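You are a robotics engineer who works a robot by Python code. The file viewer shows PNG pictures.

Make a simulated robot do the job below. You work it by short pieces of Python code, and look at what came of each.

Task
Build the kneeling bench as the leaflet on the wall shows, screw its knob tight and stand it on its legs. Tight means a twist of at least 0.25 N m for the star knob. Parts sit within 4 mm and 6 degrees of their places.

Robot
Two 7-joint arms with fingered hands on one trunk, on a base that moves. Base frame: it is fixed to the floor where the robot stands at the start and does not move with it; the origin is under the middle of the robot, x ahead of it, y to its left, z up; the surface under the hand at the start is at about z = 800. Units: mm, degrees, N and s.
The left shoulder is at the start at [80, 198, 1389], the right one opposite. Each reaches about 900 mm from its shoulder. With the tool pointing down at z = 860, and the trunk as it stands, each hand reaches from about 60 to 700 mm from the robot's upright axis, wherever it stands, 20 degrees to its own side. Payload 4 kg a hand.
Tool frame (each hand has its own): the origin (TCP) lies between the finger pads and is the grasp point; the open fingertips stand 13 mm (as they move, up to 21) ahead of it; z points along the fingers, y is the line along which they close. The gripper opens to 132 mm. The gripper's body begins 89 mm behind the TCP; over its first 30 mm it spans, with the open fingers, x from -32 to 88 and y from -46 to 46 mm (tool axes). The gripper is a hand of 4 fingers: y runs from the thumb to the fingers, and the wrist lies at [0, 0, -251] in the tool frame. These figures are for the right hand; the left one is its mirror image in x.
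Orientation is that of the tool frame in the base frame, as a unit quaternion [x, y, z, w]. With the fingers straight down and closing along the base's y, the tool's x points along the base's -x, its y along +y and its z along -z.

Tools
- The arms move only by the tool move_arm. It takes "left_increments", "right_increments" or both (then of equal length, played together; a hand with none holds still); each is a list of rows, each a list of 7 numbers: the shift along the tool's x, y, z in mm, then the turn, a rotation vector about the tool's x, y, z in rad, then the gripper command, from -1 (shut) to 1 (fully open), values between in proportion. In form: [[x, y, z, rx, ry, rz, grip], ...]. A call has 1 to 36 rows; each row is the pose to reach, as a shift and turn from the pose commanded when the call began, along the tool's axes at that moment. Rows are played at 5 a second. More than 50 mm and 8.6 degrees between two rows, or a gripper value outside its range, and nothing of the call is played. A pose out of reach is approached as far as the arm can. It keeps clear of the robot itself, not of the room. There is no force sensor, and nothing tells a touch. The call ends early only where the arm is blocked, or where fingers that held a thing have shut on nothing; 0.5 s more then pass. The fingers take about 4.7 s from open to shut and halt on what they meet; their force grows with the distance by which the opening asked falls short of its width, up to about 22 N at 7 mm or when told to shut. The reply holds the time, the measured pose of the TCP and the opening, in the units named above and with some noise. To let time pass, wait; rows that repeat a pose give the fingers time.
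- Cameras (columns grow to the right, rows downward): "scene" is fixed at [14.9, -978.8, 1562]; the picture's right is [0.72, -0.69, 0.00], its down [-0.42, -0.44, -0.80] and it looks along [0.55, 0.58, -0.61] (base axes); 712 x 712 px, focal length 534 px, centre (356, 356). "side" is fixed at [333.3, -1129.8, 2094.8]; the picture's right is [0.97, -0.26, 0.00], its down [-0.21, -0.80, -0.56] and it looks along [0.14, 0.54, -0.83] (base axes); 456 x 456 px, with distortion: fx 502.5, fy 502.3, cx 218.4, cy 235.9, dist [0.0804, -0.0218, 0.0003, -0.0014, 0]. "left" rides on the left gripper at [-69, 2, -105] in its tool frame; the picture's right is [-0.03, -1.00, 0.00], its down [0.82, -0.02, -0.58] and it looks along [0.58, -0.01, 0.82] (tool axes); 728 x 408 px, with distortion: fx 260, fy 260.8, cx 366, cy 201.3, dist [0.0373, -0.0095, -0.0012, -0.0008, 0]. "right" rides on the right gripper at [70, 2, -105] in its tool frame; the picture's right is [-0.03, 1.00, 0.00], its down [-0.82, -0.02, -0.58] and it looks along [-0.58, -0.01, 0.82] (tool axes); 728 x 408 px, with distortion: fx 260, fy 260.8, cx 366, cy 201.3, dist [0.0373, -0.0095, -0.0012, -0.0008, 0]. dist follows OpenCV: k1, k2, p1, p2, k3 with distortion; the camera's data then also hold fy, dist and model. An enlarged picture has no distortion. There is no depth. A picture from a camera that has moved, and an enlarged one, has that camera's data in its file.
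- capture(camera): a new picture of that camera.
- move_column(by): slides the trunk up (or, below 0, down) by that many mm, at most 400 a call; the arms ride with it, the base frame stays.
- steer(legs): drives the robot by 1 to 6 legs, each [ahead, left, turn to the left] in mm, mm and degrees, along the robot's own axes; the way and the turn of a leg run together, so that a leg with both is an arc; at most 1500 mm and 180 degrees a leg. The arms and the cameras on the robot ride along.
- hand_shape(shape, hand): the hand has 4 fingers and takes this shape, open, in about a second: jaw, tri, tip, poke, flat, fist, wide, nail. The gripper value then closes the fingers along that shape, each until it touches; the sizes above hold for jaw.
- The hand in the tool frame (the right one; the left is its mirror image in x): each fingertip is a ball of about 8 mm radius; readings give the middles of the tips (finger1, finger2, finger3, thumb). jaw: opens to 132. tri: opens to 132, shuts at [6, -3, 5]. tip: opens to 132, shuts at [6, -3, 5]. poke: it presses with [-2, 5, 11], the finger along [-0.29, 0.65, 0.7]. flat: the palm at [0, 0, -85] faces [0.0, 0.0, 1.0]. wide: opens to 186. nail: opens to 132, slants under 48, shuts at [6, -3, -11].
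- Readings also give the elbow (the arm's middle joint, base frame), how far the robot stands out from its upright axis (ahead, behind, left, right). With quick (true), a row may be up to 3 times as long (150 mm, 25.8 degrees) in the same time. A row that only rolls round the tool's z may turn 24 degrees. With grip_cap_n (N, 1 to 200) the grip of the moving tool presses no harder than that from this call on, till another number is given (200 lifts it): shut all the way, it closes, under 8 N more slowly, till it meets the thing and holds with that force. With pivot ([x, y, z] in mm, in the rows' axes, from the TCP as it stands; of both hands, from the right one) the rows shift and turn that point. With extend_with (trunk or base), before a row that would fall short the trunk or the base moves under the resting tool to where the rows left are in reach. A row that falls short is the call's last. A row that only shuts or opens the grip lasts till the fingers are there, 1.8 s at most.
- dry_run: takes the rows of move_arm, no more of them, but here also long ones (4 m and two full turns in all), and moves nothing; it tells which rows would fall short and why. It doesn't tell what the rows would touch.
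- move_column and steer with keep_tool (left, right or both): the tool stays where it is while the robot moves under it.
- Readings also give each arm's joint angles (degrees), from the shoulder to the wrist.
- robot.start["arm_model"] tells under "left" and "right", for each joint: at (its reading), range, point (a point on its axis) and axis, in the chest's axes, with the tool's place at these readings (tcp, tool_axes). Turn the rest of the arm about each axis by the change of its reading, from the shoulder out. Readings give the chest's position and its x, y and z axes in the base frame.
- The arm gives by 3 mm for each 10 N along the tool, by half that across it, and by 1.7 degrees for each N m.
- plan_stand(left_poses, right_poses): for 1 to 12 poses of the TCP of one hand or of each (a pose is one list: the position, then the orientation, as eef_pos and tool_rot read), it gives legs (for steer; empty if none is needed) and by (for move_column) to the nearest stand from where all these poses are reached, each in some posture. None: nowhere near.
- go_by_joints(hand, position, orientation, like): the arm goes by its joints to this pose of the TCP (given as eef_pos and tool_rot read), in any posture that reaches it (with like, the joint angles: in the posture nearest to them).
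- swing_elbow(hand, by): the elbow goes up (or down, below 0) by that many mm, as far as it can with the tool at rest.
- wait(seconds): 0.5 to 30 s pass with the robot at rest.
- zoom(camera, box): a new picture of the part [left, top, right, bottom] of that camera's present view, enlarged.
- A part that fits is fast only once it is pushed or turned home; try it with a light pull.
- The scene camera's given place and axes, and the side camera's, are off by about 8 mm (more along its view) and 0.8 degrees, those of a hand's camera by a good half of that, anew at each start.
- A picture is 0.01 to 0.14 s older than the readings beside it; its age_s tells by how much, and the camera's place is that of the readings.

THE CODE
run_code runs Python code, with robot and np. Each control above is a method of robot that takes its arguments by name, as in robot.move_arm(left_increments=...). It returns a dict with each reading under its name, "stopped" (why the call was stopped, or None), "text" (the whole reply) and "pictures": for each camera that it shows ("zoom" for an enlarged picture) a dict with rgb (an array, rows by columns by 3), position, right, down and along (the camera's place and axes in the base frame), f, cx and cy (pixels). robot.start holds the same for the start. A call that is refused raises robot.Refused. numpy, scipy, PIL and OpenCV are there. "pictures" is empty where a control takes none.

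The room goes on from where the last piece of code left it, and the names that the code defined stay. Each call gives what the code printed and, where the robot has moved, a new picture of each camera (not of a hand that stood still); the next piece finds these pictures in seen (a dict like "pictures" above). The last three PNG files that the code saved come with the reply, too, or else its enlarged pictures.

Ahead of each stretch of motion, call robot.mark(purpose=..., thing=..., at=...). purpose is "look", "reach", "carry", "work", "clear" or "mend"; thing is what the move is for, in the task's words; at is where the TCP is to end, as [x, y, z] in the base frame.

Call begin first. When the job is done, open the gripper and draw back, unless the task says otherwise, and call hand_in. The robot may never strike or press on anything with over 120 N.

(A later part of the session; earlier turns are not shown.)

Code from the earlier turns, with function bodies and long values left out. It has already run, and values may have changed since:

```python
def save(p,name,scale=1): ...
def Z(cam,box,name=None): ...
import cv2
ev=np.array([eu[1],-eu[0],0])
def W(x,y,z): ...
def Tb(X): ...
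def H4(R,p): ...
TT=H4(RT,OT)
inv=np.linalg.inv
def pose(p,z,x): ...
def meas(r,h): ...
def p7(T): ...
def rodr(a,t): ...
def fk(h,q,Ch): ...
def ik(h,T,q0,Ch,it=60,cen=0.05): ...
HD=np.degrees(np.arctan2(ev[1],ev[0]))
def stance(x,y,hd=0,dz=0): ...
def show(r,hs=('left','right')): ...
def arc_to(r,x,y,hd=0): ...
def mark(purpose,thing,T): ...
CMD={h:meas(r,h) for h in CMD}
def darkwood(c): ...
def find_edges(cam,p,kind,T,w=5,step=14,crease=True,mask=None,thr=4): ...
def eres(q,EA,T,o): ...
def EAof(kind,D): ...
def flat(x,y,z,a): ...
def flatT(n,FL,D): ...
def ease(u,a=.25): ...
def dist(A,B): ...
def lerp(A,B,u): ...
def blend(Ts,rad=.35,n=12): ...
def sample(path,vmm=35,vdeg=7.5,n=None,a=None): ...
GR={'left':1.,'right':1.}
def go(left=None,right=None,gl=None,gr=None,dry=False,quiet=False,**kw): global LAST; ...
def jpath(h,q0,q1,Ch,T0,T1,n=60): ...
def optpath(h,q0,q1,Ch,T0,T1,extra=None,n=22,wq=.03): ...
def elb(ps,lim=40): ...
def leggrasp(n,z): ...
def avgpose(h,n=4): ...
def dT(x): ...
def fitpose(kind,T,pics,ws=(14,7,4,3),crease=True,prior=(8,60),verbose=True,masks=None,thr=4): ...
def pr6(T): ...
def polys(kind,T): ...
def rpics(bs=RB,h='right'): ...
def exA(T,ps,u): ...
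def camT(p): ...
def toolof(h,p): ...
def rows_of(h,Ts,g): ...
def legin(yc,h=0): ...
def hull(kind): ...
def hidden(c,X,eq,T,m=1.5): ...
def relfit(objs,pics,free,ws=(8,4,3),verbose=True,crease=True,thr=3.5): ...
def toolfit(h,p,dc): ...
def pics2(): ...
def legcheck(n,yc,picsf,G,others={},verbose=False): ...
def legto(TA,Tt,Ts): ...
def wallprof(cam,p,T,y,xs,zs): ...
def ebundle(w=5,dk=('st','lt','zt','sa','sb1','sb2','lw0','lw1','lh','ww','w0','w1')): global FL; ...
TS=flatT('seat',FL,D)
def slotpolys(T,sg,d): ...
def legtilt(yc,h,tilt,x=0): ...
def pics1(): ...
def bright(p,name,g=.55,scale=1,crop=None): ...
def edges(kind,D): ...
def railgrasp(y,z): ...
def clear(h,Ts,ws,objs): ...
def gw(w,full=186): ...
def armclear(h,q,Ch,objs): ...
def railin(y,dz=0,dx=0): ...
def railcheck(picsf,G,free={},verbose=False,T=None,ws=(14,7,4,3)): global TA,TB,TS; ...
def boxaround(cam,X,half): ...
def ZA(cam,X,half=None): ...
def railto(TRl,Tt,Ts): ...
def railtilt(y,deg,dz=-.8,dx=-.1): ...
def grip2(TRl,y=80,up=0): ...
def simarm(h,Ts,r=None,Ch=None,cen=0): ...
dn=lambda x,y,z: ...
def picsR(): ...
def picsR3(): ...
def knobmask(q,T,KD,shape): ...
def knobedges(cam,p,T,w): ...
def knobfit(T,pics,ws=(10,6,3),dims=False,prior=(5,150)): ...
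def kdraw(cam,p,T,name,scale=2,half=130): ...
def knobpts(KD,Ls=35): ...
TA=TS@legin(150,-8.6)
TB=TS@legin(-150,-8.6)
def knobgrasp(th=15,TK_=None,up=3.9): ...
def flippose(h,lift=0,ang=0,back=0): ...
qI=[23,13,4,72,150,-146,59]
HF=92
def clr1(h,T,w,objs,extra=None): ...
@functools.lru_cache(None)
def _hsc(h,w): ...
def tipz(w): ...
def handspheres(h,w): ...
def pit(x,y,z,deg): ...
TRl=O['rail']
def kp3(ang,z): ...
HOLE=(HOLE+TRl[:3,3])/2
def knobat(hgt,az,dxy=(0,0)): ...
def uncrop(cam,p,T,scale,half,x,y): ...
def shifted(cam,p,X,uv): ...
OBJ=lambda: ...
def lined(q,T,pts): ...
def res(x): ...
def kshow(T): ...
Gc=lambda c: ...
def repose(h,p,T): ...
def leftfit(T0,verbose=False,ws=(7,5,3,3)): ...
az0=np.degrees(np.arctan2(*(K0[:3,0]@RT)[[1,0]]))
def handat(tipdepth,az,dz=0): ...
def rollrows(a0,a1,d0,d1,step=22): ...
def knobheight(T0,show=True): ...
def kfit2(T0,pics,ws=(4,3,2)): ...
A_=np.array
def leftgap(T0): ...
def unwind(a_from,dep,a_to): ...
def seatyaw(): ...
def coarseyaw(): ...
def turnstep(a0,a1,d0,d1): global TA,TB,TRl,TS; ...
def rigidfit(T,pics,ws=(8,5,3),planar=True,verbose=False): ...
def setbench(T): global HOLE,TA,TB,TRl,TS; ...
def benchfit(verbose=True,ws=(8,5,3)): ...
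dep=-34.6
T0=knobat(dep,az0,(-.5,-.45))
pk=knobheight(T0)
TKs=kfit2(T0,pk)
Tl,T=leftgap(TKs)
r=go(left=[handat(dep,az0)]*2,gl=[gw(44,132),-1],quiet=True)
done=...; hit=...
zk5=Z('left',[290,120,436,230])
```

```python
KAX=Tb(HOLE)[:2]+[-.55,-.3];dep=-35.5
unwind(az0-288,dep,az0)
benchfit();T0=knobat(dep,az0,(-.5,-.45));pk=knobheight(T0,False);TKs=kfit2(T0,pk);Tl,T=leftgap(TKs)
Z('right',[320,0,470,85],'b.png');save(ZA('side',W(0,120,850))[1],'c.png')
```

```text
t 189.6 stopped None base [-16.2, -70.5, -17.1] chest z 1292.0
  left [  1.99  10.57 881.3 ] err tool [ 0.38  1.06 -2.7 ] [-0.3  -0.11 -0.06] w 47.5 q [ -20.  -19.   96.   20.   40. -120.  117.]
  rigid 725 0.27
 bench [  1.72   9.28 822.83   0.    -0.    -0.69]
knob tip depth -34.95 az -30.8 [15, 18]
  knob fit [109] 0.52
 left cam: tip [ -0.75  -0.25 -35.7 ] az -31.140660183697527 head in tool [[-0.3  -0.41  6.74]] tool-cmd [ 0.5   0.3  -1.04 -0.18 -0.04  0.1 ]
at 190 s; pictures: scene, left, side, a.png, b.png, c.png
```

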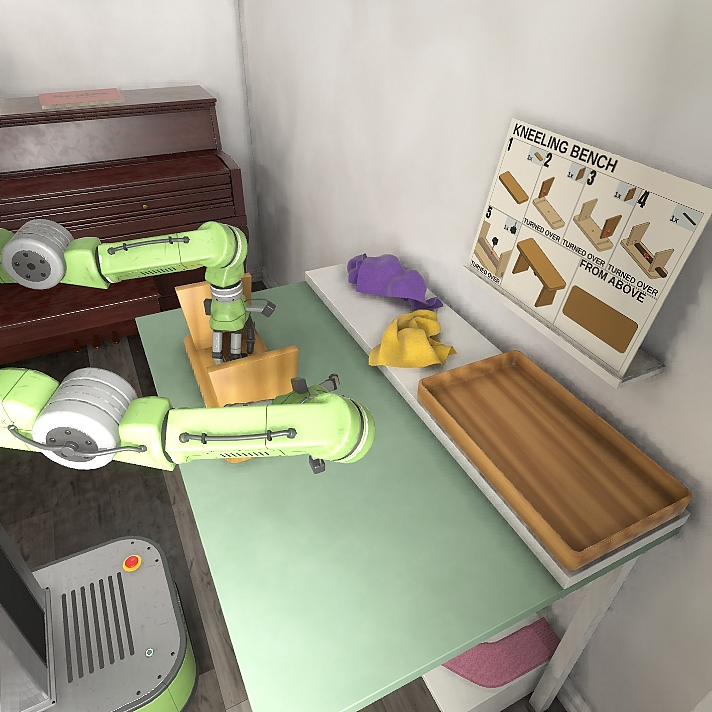

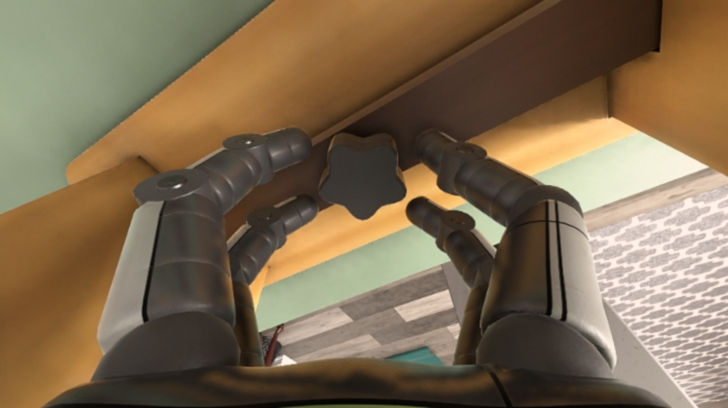

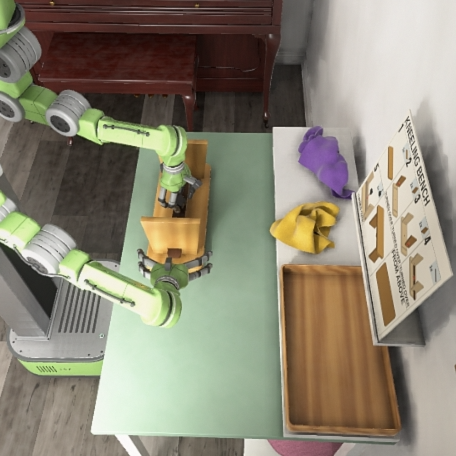

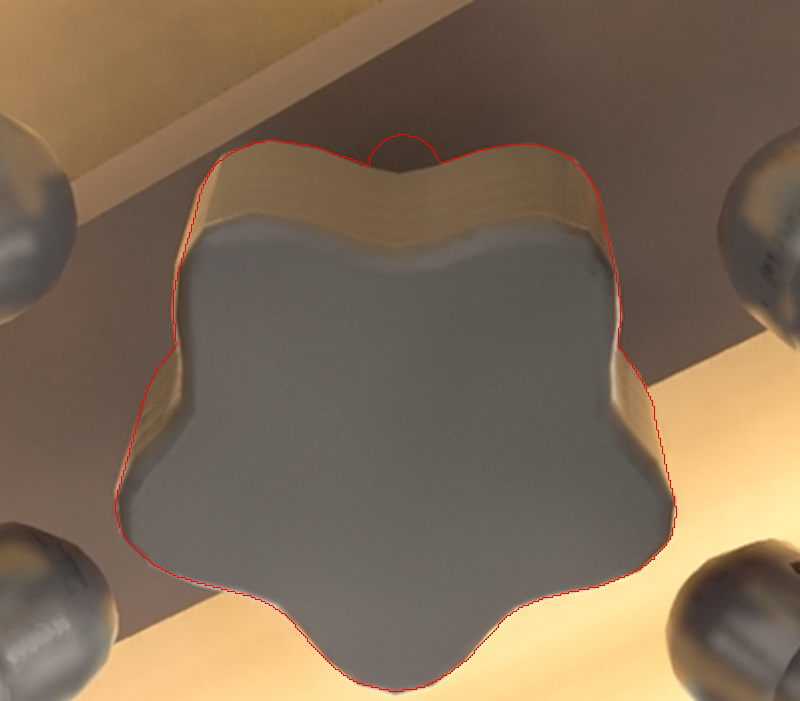

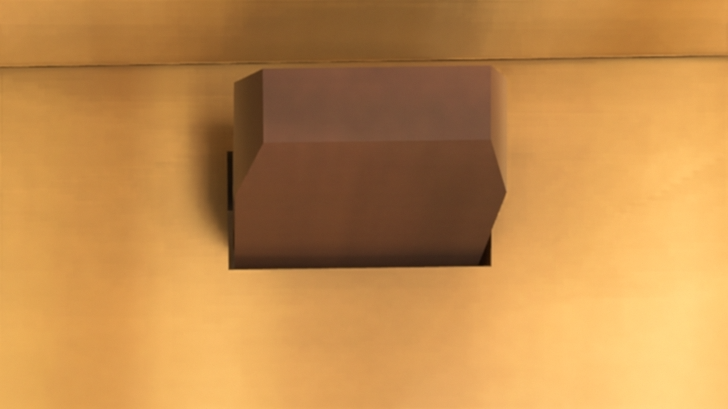

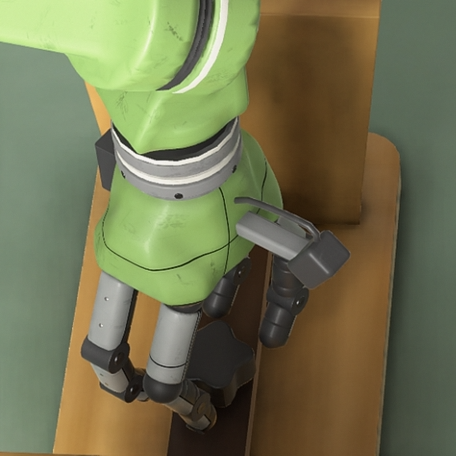

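```python
KAX=Tb(HOLE)[:2]+[-.6,-.3];CMD['left']=lerp(CMD['left'],Tl,.6)
r=go(left=[handat(dep,az0)]*2,gl=[gw(44,132),-1],quiet=True);print(r['left_gripper_width'])
def knobinhand(ref=None):
    p=Z('left',[290,120,436,230]);g=cv2.cvtColor(p['rgb'],cv2.COLOR_RGB2GRAY)
    T=knobfit(toolof('left',p)@(H4(np.diag([-1,-1,1.]),[0,0,26]) if ref is None else ref),[('left',p)],ws=(14,8,4),prior=(2,A_([10,10,200])))
    G=inv(toolof('left',p))@T;print('   knob in hand: turn',round(np.degrees(np.arctan2(-G[1,0],-G[0,0])),1),G[:3,3]);return G,p
G,p=knobinhand()
done=0
for a in np.linspace(0,288,11)[1:]:
    hit=turnstep(az0-done,az0-a,dep-.3-done/288,dep-.3-a/288);done=a
    G,p=knobinhand(G)
    if hit or abs(np.degrees(np.arctan2(-G[1,0],-G[0,0])))>7:break
print(done,hit,pr6(inv(TT)@TS))
bright(p,'a.png',.6,2,crop=(160,0,570,409))
```

```text
25.0
  knob fit [108] 0.54
   knob in hand: turn -1.1 [-0.57 -0.11 25.46]
t 192.7 stopped None base [-16.2, -70.5, -17.1] chest z 1288.6
  left [  3.22  10.34 878.9 ] err tool [ 0.01  1.75 -0.7 ] [-0.15 -0.18  0.07] w 25.0 q [ -20.  -18.   92.   26.   43. -123.   91.]
  bench turned -0.02 coarse 0.0 [-18.2  21.5  18.4  15.8  17.3 -16.7 -20.1 -19.5]
  knob fit [101] 0.65
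   knob in hand: turn -2.9 [-0.94 -0.44 25.27]
t 193.8 stopped None base [-16.2, -70.6, -17.1] chest z 1285.8
  left [  2.24  10.44 879.1 ] err tool [ 0.96  0.55 -1.  ] [ 0.07 -0.09 -0.04] w 24.9 q [ -20.  -18.   89.   31.   45. -127.   64.]
  bench turned -0.0 coarse 0.0 [-18.2  21.5  18.3  15.   17.3 -16.7 -19.9 -19.1]
  knob fit [89] 0.72
   knob in hand: turn -4.4 [-1.11 -0.53 25.63]
t 195.0 stopped None base [-16.2, -70.5, -17.0] chest z 1282.6
  left [  1.92   9.81 879.  ] err tool [ 0.4   0.04 -1.  ] [-0.45  0.19 -0.57] w 24.3 q [ -20.  -17.   84.   37.   47. -131.   38.]
  bench turned -0.36 coarse 0.5 [-18.2  21.5  18.6  13.8  17.3 -16.7 -19.9 -19.1]
  knob fit [100] 0.63
   knob in hand: turn -7.3 [-1.89 -0.92 25.41]
86.4 False [  0.66   8.57 822.83   0.    -0.    -1.07]
at 195 s; pictures: scene, left, side, a.png
```

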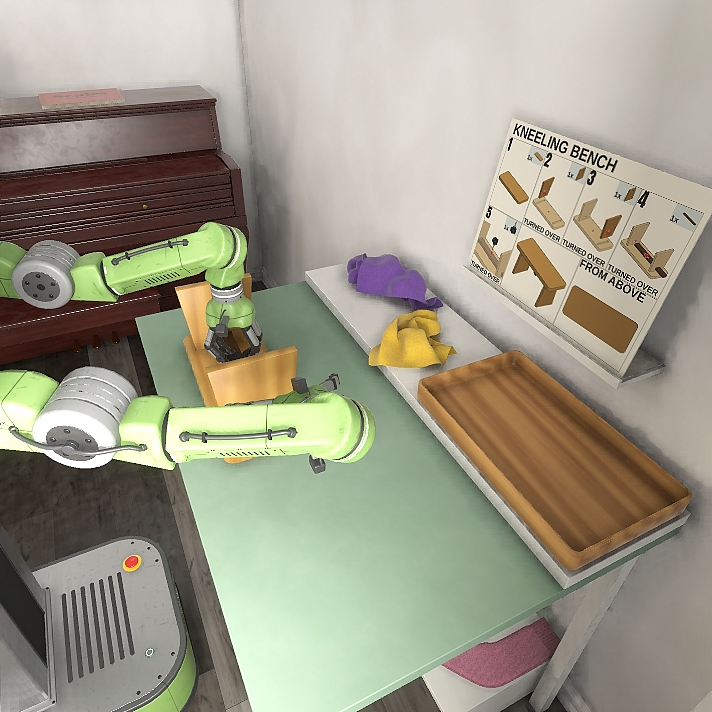

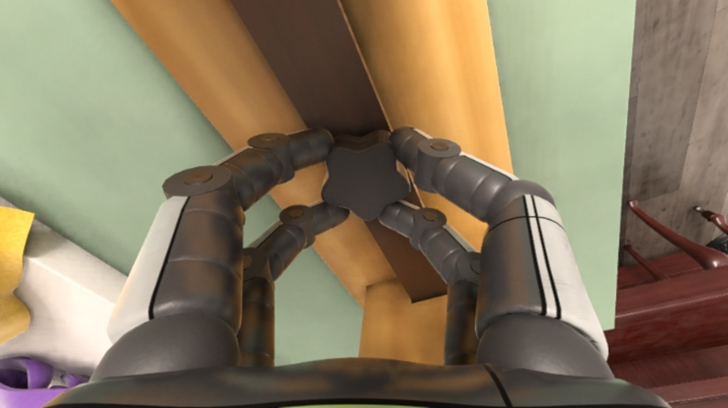

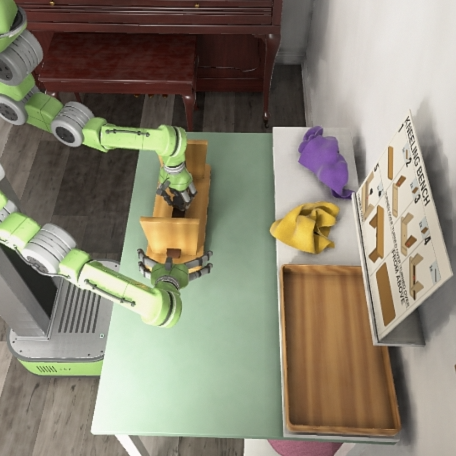

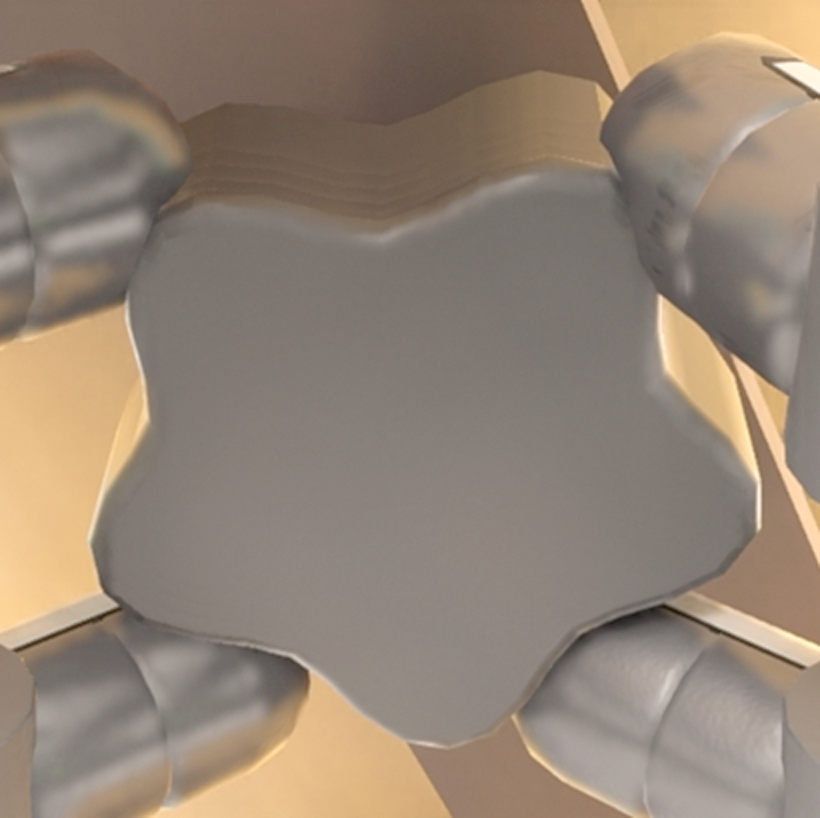

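```python
hit=turnstep(az0-done,az0-done-12,dep-.6,dep-.65);done+=12
G,p=knobinhand(G);print(pr6(inv(CMD['left'])@toolof('left',p)),pr6(inv(TT)@TS))
Tl=leftfit(CMD['left'],ws=(9,6,4,3))
bright(p,'a.png',.6,2,crop=(160,0,570,409))
```

```text
t 196.1 stopped None base [-16.2, -70.5, -17.1] chest z 1282.8
  left [  2.67   9.11 877.9 ] err tool [0.35 0.98 0.05] [-0.17  0.19 -1.18] w 24.1 q [ -20.  -17.   83.   38.   48. -132.   28.]
  bench turned -0.42 coarse 0.5 [-18.2  21.5  18.4  13.3  17.3 -16.7 -21.2 -18.7]
  knob fit [94] 0.57
   knob in hand: turn -9.9 [-2.53 -1.11 25.23]
[-0.65  0.42 -1.09 -0.15  0.28 -1.04] [ -0.65   8.08 822.83   0.    -0.    -1.49]
tip [  1.84   2.32 -37.22] axis [ 0.01  0.02 -1.  ] tool-cmd [ 0.77 -0.14  0.41 -0.03 -0.01 -1.03]
at 196 s; pictures: scene, left, side, a.png
```

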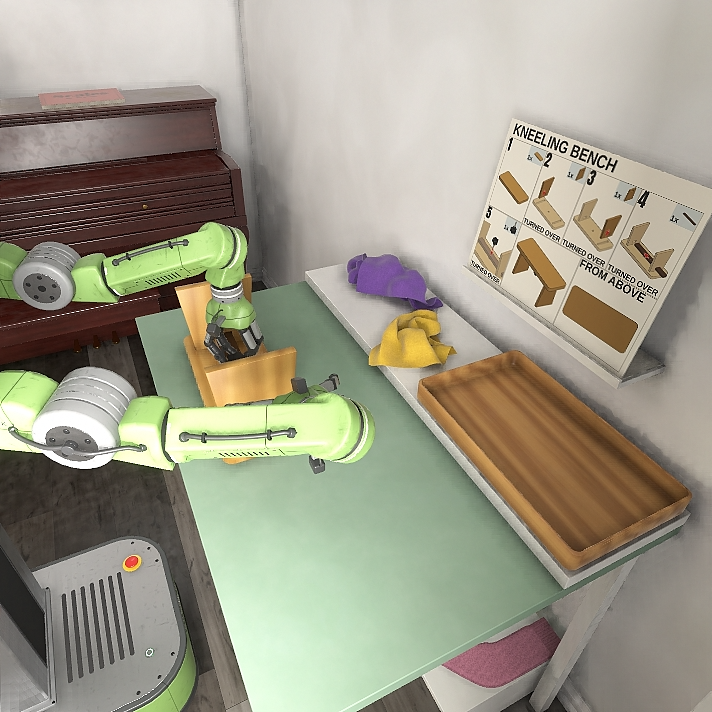

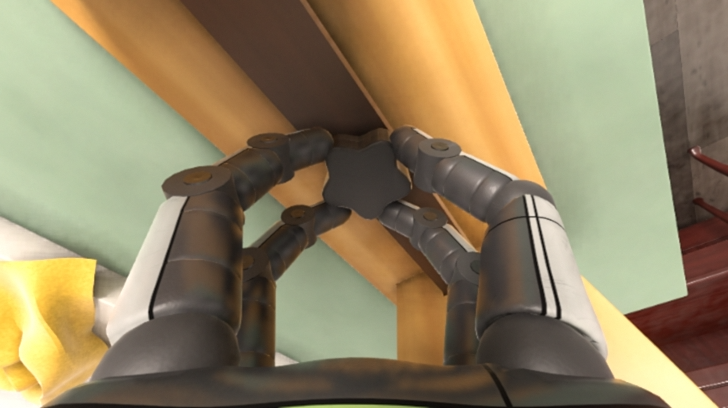

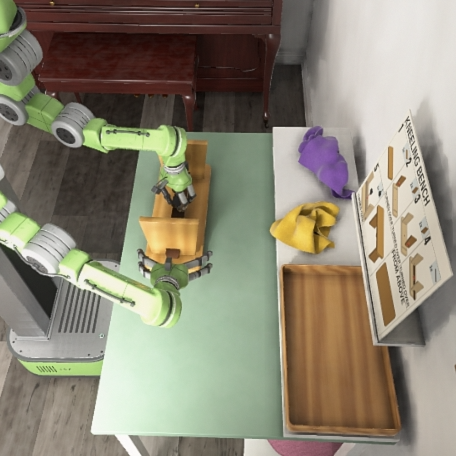

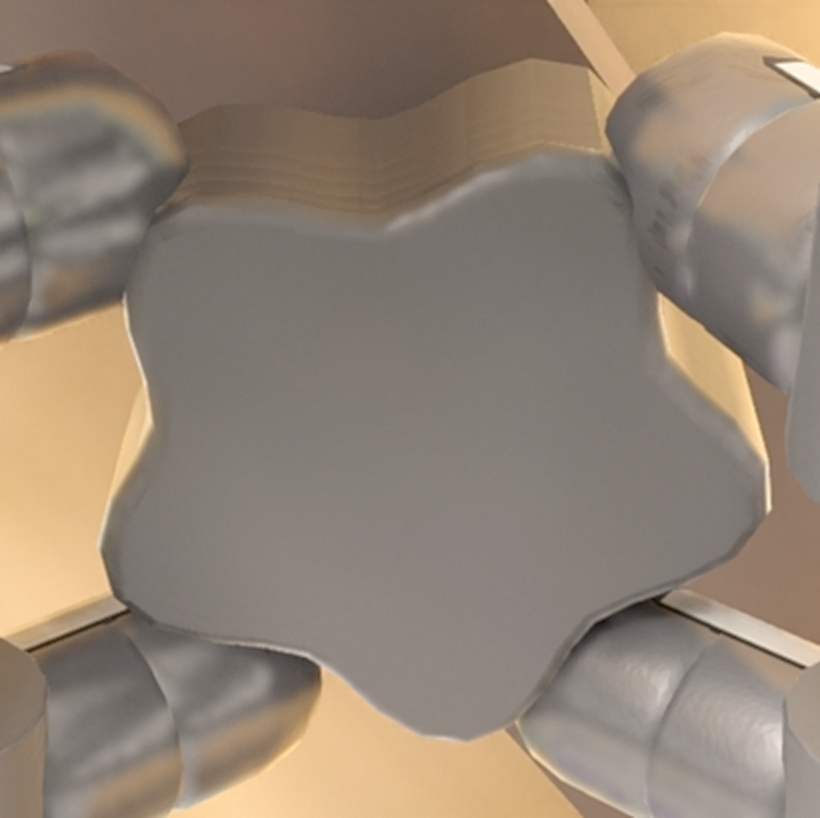

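```python
def flippose(h,lift=0,ang=0,back=0,pitch=0):
    "hand on the leg from outside, camera down at ang 0; ang turns about the bench's long axis"
    s=1 if h=='right' else -1
    T=TS@H4(np.eye(3),[0,-s*(158.7-7.5+back),HF-8.6+lift])@H4(rodr([1,0,0],-s*np.radians(pitch))@rodr([0,1,0],np.radians(ang))@np.c_[[0,0,-s],[-1,0,0],[0,s,0]],[0,0,0])
    return T
print(np.linalg.det(flippose('left')[:3,:3]),np.linalg.det(flippose('right')[:3,:3]))
LEND=802+169.7-HF-(822.83-8.6+HF);print(LEND)
qD=[25,20,10,60,150,-150,-125]
for st in [(-510,20,-1.5,-106),(-525,21,-1.5,-106),(-525,21,-1.5,-135),(-540,22,-1.5,-135)]:
    Ch=stance(*st);print(st)
    for h in CMD:
        for n,T,q0 in [('pre',flippose(h,12,0,25,12),qD),('g',flippose(h),qD),('up',flippose(h,55,90),qD),('end',flippose(h,LEND,180),qI),('back',flippose(h,LEND+3,180,35,10),qI)]:
            q,e=ik(h,T,q0,Ch,cen=0);ps_=fk(h,q,Ch)[1];print('  ',h,n,q.round(),round(e,3),Tb(ps_[3]).round(),round(np.linalg.norm(ps_[5]-ps_[1])))
print(robot.plan_stand(**{h+'_poses':[p7(T) for T in(flippose(h),flippose(h,55,90),flippose(h,LEND,180))] for h in CMD})['text'])
```

```text
0.9999999999999973 0.9999999999999973
-26.529999999999973
(-510, 20, -1.5, -106)
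   left pre [  28.   21.   11.   58.  149. -162. -113.] 0.0 [-263.  295. 1004.] 578
   left g [  26.   25.    4.   49.  151. -155. -126.] 0.0 [-255.  291. 1003.] 608
   left up [  26.   15.   21.   51.  157. -157.  -24.] 0.0 [-266.  286. 1008.] 576
   left end [  26.   32.   -6.   45.  146. -153.   45.] 0.0 [-244.  297. 1008.] 625
   left back [  29.   30.   -2.   53.  144. -160.   55.] 0.0 [-252.  305. 1007.] 607
   right pre [  28.   21.   11.   59.  148. -161. -114.] 0.0 [-278. -267. 1003.] 576
   right g [  26.   25.    4.   50.  150. -154. -127.] 0.0 [-271. -264. 1002.] 607
   right up [  26.   15.   21.   52.  156. -155.  -26.] 0.0 [-282. -258. 1007.] 574
   right end [  26.   32.   -5.   46.  145. -152.   44.] 0.0 [-260. -269. 1007.] 624
   right back [  29.   29.   -2.   54.  144. -158.   55.] 0.0 [-268. -278. 1006.] 606
(-525, 21, -1.5, -106)
   left pre [  27.   25.    9.   55.  145. -158. -118.] 0.0 [-264.  300. 1012.] 589
   left g [  25.   30.    2.   45.  147. -152. -131.] 0.0 [-254.  297. 1014.] 618
   left up [  25.   19.   19.   48.  154. -154.  -28.] 0.0 [-267.  291. 1016.] 587
   left end [  25.   38.   -8.   39.  142. -150.   38.] 0.0 [-238.  304. 1024.] 635
   left back [  28.   34.   -4.   49.  139. -155.   49.] 0.0 [-251.  311. 1018.] 618
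   right pre [  27.   25.    9.   56.  144. -157. -119.] 0.0 [-279. -271. 1011.] 588
   right g [  25.   29.    2.   45.  147. -152. -132.] 0.0 [-269. -269. 1013.] 618
   right up [  25.   19.   19.   48.  153. -153.  -29.] 0.0 [-282. -262. 1015.] 586
   right end [  25.   38.   -8.   39.  142. -149.   38.] 0.0 [-254. -276. 1023.] 634
   right back [  28.   34.   -4.   49.  139. -154.   49.] 0.0 [-267. -283. 1018.] 617
(-525, 21, -1.5, -135)
   left pre [  27.   22.   13.   58.  151. -162. -109.] 0.0 [-266.  299.  984.] 574
   left g [  25.   25.    6.   51.  152. -154. -123.] 0.0 [-263.  293.  979.] 601
   left up [  25.   17.   23.   52.  156. -155.  -22.] 0.0 [-270.  290.  987.] 571
   left end [  25.   32.   -3.   49.  148. -153.   50.] 0.0 [-255.  296.  981.] 617
   left back [  28.   30.    1.   55.  147. -160.   61.] 0.0 [-258.  307.  984.] 601
   right pre [  27.   22.   13.   59.  150. -161. -110.] 0.0 [-282. -270.  984.] 573
   right g [  25.   25.    6.   51.  151. -153. -123.] 0.0 [-278. -264.  979.] 601
   right up [  25.   17.   22.   53.  156. -154.  -23.] 0.0 [-285. -261.  987.] 571
   right end [  25.   31.   -3.   49.  148. -152.   50.] 0.0 [-271. -268.  981.] 616
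   right back [  28.   30.    1.   55.  147. -159.   60.] 0.0 [-274. -279.  984.] 601
(-540, 22, -1.5, -135)
   left pre [  26.   26.   11.   55.  147. -158. -114.] 0.0 [-268.  303.  992.] 585
   left g [  25.   30.    4.   47.  149. -152. -127.] 0.0 [-262.  298.  990.] 612
   left up [  24.   21.   21.   49.  154. -152.  -26.] 0.0 [-271.  294.  996.] 583
   left end [  25.   37.   -5.   43.  145. -150.   45.] 0.0 [-252.  302.  995.] 628
   left back [  28.   35.   -1.   51.  143. -156.   55.] 0.0 [-258.  312.  996.] 612
   right pre [  26.   26.   11.   55.  146. -157. -115.] 0.0 [-283. -274.  992.] 585
   right g [  24.   30.    4.   47.  149. -151. -127.] 0.0 [-277. -269.  990.] 612
   right up [  24.   21.   21.   49.  153. -152.  -26.] 0.0 [-286. -264.  996.] 583
   right end [  24.   36.   -5.   43.  145. -150.   45.] 0.0 [-267. -273.  996.] 628
   right back [  27.   34.   -1.   51.  142. -155.   55.] 0.0 [-274. -283.  996.] 612
legs: []
by: -300.0
at 196 s; pictures: scene, side
```

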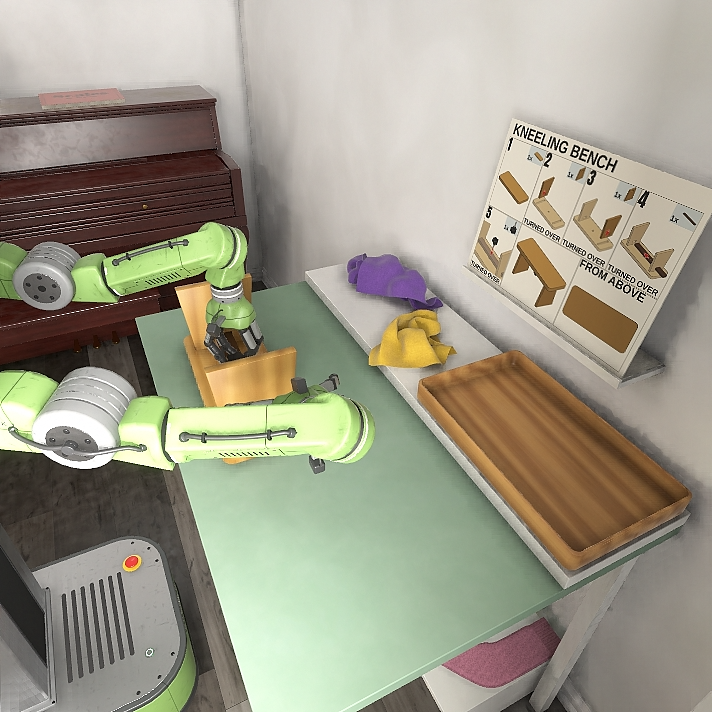

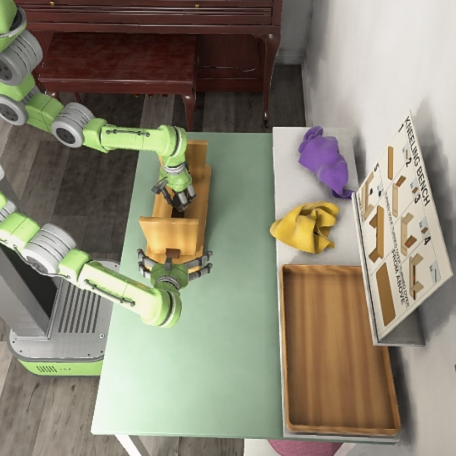

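```python
def lpit(x,y,z,deg,az=-270):
    T=pose([x,y,z],[0,0,-1],[-np.cos(np.radians(az)),-np.sin(np.radians(az)),0]);T[:3,:3]=rodr(ev,-np.radians(deg))@T[:3,:3];return T
OB=[('leg',TA),('leg',TB),('rail',TRl),('seat',TS)]
c=handat(dep,az0-done+1)
way=blend([c,lpit(1,9,908,0,az0-done),lpit(8,14,965,15,-200),lpit(18,32,1050,38)],[(.3,.3),(.5,.5)])
pl=sample(way,22,8.2);t=go(left=pl,dry=True);cl=clear('left',pl,52,OB).min(0);print(len(pl),t,cl);print(simarm('left',pl).round()[::3])
if t.startswith('every') and cl[1:3].min()>20:
    mark('clear','star knob',pl[-1])
    r=go(left=[c,c],gl=gw(52,132))
    r=go(left=pl)
    if not r['stopped']:
        benchfit();T0=knobat(-36,az0-done+10,(-.5,-.45));pk=knobheight(T0);TKs=kfit2(T0,pk,ws=(6,4,3,2))
        mark('reach','kneeling bench',flippose('left'))
        B0=r['robot x, y, heading']
        r=robot.steer(legs=[arc_to(r,-525,21,-1.5)]);LAST=r;B1=r['robot x, y, heading']
        BT=lambda b:H4(rodr([0,0,1],np.radians(b[2])),[b[0],b[1],0])
        for h in CMD:CMD[h]=lerp(BT(B1)@inv(BT(B0))@CMD[h],meas(r,h),.5)
        show(r);print(Tb([B1[0],B1[1],0]),B1[2]-HD)
```

```text
22 every row is in reach [67.29 48.6  66.09 16.19 45.96]
[[ -20.  -15.   83.   37.   49. -133.   28.    0.  114.  153.]
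 [ -19.  -17.   87.   39.   54. -138.   21.    0.  124.  184.]
 [ -16.  -18.   87.   45.   62. -141.   -2.    0.  122.  211.]
 [ -12.  -17.   86.   49.   72. -146.  -23.    0.  119.  231.]
 [  -8.  -16.   85.   52.   83. -151.  -44.    0.  117.  248.]
 [  -2.  -15.   85.   54.   96. -155.  -63.    0.  116.  266.]
 [   3.  -11.   85.   49.  112. -161.  -80.    0.  118.  285.]
 [   4.   -8.   87.   44.  118. -164.  -89.    0.  122.  295.]]
t 197.0 stopped None base [-16.2, -70.5, -17.1] chest z 1282.8
  left [  3.22  10.66 879.6 ] err tool [ 1.88  0.43 -1.  ] [-0.14  0.08 -0.04] w 33.5 q [ -20.  -16.   83.   38.   48. -132.   28.]
t 202.0 stopped None base [-16.2, -70.5, -17.0] chest z 1282.8
  left [  18.07   32.47 1051.7 ] err tool [ 0.68 -0.07 -1.63] [ 0.17  0.17 -0.01] w 52.5 q [   5.  -10.   88.   43.  116. -162.  -91.]
  rigid 902 0.27
 bench [ -0.62   8.26 822.83   0.    -0.    -1.49]
knob tip depth -35.17 az -118.9 [22, 32]
t 203.7 stopped None base [-33.1, 12.5, -19.7] chest z 1283.5
  left [ -22.89   81.97 1051.8 ] err tool [ 0.59  1.17 -0.68] [ 0.14  0.16 -0.02] w 52.5 q [   5.  -10.   88.   43.  116. -162.  -91.]
  right [ -34.75 -193.62  955.8 ] err tool [-0.62  1.61  0.23] [ 0.03  0.05 -0.05] w 166.0 q [  28.   -5.   77.   23.  122. -154. -125.]
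[-524.01   22.24    0.  ] -1.55498086109829
at 204 s; pictures: scene, right, left, side, b.png, c.png
```

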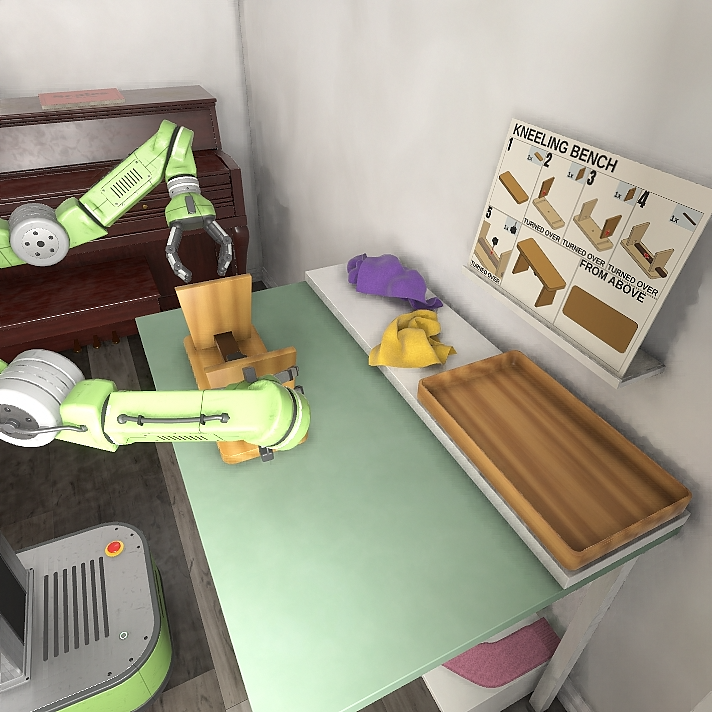

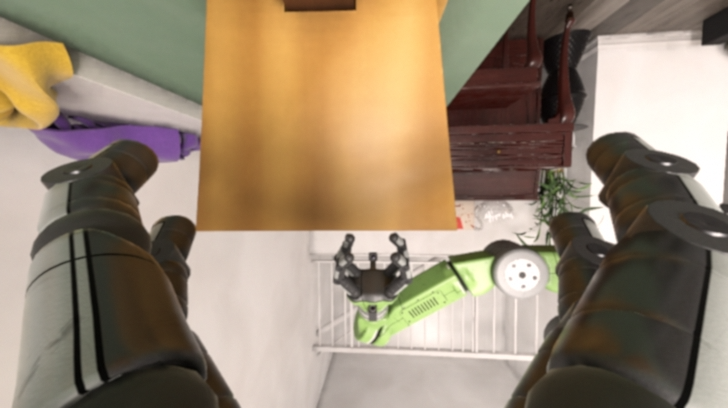

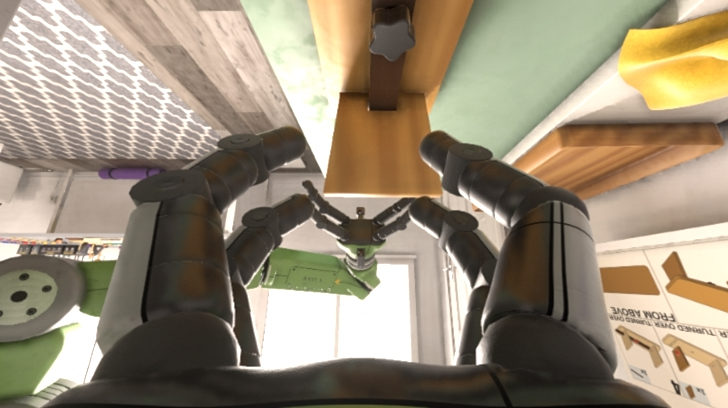

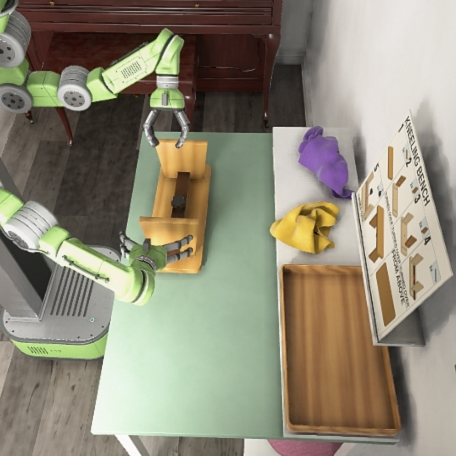

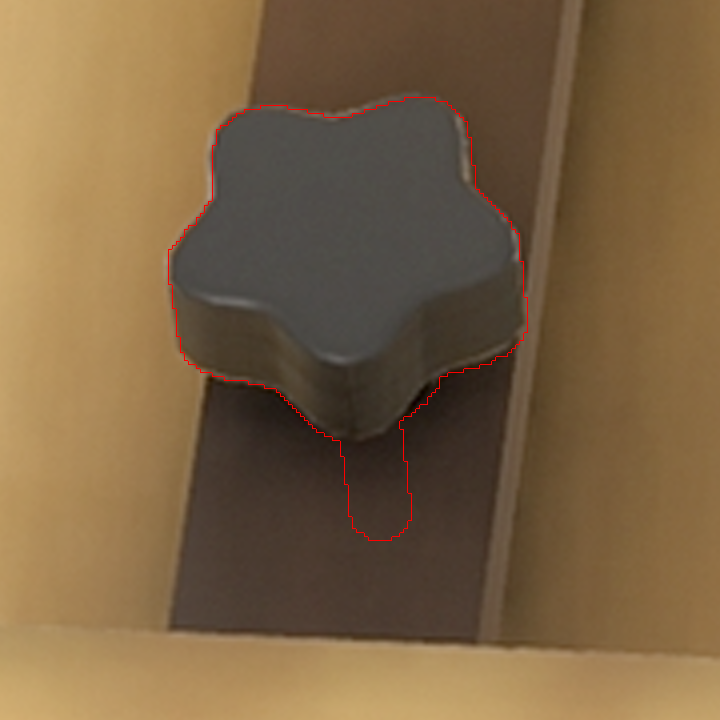

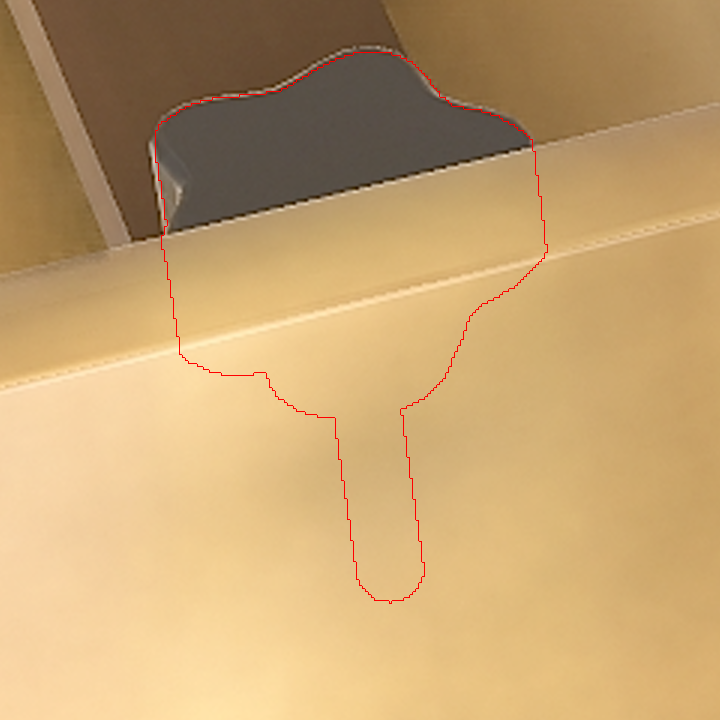

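```python
bright(Z('left',[335,0,455,120]),'a.png',.6)
def fp(h,lift=0,ang=0,back=0,pitch=0): return flippose(h,lift,ang,back-1,pitch)
wl_=blend([CMD['left'],fp('left',140,0,62,44),fp('left',22,0,38,20),fp('left',5,0,14,6)],[(.45,.35),(.35,.6)])
wr_=blend([CMD['right'],fp('right',22,0,38,20),fp('right',5,0,14,6)],[(.5,.6)])
pl=sample(wl_,26,4);pr=sample(wr_,n=len(pl));print(len(pl))
rest=lambda h:[fp(h),fp(h,55),fp(h,55,45),fp(h,55,90),fp(h,55,135),fp(h,55,180),fp(h,0,180),fp(h,LEND,180),fp(h,LEND+3,180,35,10)]
print(go(left=pl+rest('left'),right=pr+rest('right'),dry=True))
OB=[('leg',TA),('leg',TB),('rail',TRl),('seat',TS)]
print(np.c_[simarm('left',pl+[fp('left')]),clear('left',pl+[fp('left')],170,OB)].round())
print(np.c_[simarm('right',pr+[fp('right')]),clear('right',pr+[fp('right')],170,OB)].round()[::2])
```

```text
17
every row is in reach
[[   5.   -9.   88.   42.  117. -162.  -91.    0.  152.  357.  235.   53.  199.  184.  214.]
 [   7.   -8.   88.   40.  118. -163.  -92.    0.  155.  365.  235.   52.  212.  184.  213.]
 [  10.   -7.   90.   35.  119. -163.  -95.    0.  162.  379.  234.   51.  235.  182.  212.]
 [  14.   -5.   92.   29.  120. -163.  -99.    0.  172.  396.  232.   50.  261.  181.  211.]
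 [  18.   -2.   92.   22.  121. -163. -103.    0.  183.  413.  230.   48.  287.  179.  209.]
 [  22.    2.   90.   17.  123. -163. -107.    0.  190.  426.  223.   40.  313.  172.  201.]
 [  24.    4.   84.   16.  125. -163. -111.    0.  189.  433.  207.   52.  330.  160.  185.]
 [  26.    5.   79.   18.  126. -161. -115.    0.  181.  432.  187.   34.  332.  142.  166.]
 [  26.    5.   73.   20.  126. -158. -119.    0.  172.  429.  162.   30.  330.  121.  141.]
 [  27.    6.   67.   21.  127. -155. -123.    0.  164.  427.  133.   27.  327.  100.  112.]
 [  27.    8.   61.   22.  127. -153. -128.    0.  159.  426.  107.   24.  324.   80.   90.]
 [  27.   10.   55.   21.  128. -151. -131.    0.  155.  425.   84.   21.  320.   67.   83.]
 [  27.   12.   50.   19.  130. -150. -135.    0.  152.  423.   65.   16.  316.   60.   75.]
 [  27.   14.   46.   18.  132. -149. -138.    0.  149.  422.   49.   11.  311.   55.   65.]
 [  27.   17.   42.   16.  134. -148. -140.    0.  146.  421.   38.    8.  306.   51.   57.]
 [  27.   18.   40.   15.  135. -148. -141.    0.  144.  420.   31.    8.  303.   49.   51.]
 [  26.   19.   39.   15.  136. -148. -142.    0.  144.  420.   29.    7.  302.   48.   49.]
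 [  25.   23.   32.   12.  140. -148. -145.    0.  136.  415.   13.    3.  290.   37.   28.]]
[[  28.   -3.   75.   22.  123. -154. -125.    0.  431.  174.  128.  330.   31.   92.  107.]
 [  28.    0.   71.   21.  123. -153. -128.    0.  430.  170.  116.  328.   29.   84.   99.]
 [  28.    4.   65.   20.  124. -151. -131.    0.  429.  164.  100.  326.   26.   73.   94.]
 [  27.    8.   59.   18.  126. -150. -134.    0.  427.  159.   84.  322.   23.   63.   87.]
 [  27.   11.   54.   17.  127. -149. -136.    0.  426.  155.   71.  318.   19.   60.   80.]
 [  27.   14.   50.   15.  129. -148. -139.    0.  425.  152.   58.  314.   14.   58.   72.]
 [  27.   16.   46.   14.  131. -147. -141.    0.  424.  149.   45.  309.    9.   54.   63.]
 [  26.   18.   42.   12.  134. -147. -143.    0.  423.  146.   34.  304.    8.   50.   53.]
 [  26.   20.   40.   11.  135. -147. -144.    0.  422.  144.   29.  302.    7.   49.   49.]]
at 204 s; pictures: scene, side, a.png
```

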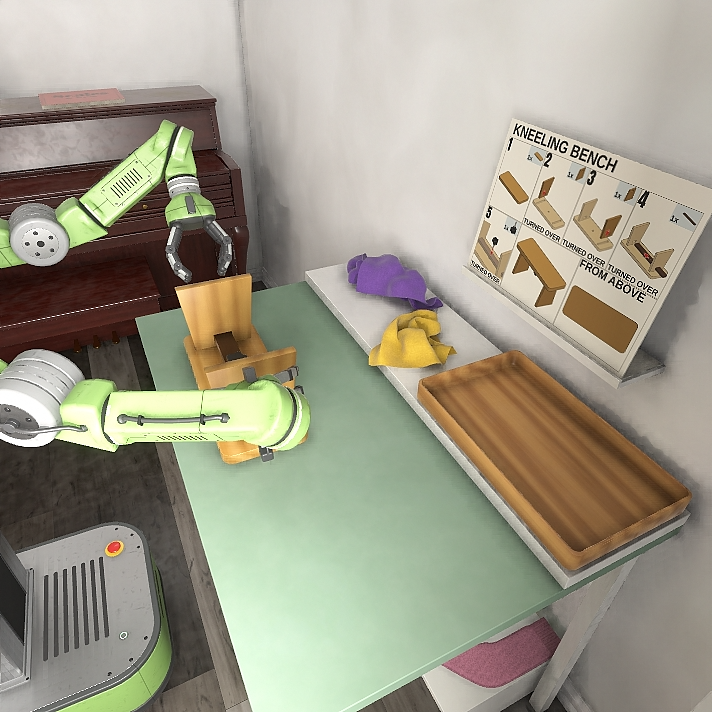

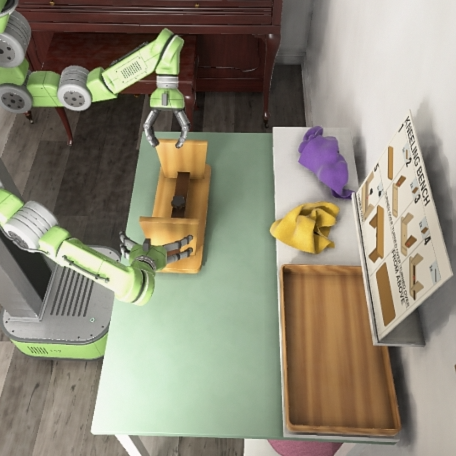

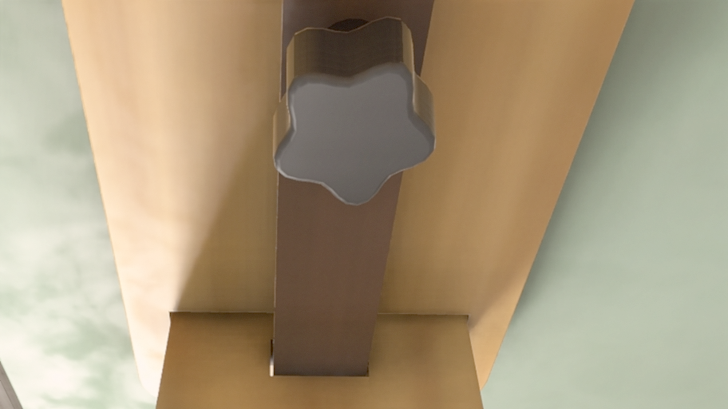

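```python
mark('reach','kneeling bench',fp('left'))
r=robot.hand_shape(shape='wide',hand='left');GR['left']=1
r=go(left=pl,right=pr,gl=.85,gr=.85)
LB=[[40,0,400,330],[340,0,700,330],[120,170,620,408]]
def handfit(h,T0=None,ws=(12,7,4,3),verbose=False):
    lp=[(h,Z(h,b)) for b in LB]
    if T0 is not None:lp=[(h,repose(h,p,T0)) for _,p in lp]
    O,dc=relfit({'L':('leg',TA if h=='left' else TB)},lp,{},ws=ws,verbose=verbose);Tt=toolfit(h,lp[0][1],dc)
    print(h,'tool-cmd',pr6(inv(CMD[h])@Tt));return Tt,lp
HT={h:handfit(h,lerp(CMD[h],meas(r,h),.7),verbose=True)[0] for h in CMD}
```

```text
t 209.1 stopped None base [-32.9, 12.1, -19.7] chest z 1282.1
  left [  5.62 172.24 911.6 ] err tool [ 0.38 -1.97  0.08] [-0.08 -0.05  0.  ] w 169.9 q [  26.   18.   40.   16.  137. -149. -140.]
  right [  -3.88 -155.52  911.  ] err tool [ 0.19 -0.99  0.41] [ 0.27  0.08 -0.17] w 169.4 q [  26.   16.   43.   13.  135. -147. -143.]
   [('left', 'L', 91, 0.07), ('left', 'L', 97, 0.07), ('left', 'L', 74, 0.05)]
   d left [-0.04 -0.88  2.42] [-0.13 -0.02  0.04]
left tool-cmd [ 1.19 -1.32  2.39 -0.05  0.09  0.05]
   [('right', 'L', 99, 0.16), ('right', 'L', 99, 0.13), ('right', 'L', 76, 0.17)]
   d right [-0.4   1.42  1.74] [ 0.01  0.01 -0.1 ]
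right tool-cmd [-2.01 -1.14  0.9   0.24  0.06 -0.21]
at 209 s; pictures: scene, right, left, side, 697_zoom.png, 698_zoom.png, 699_zoom.png
```

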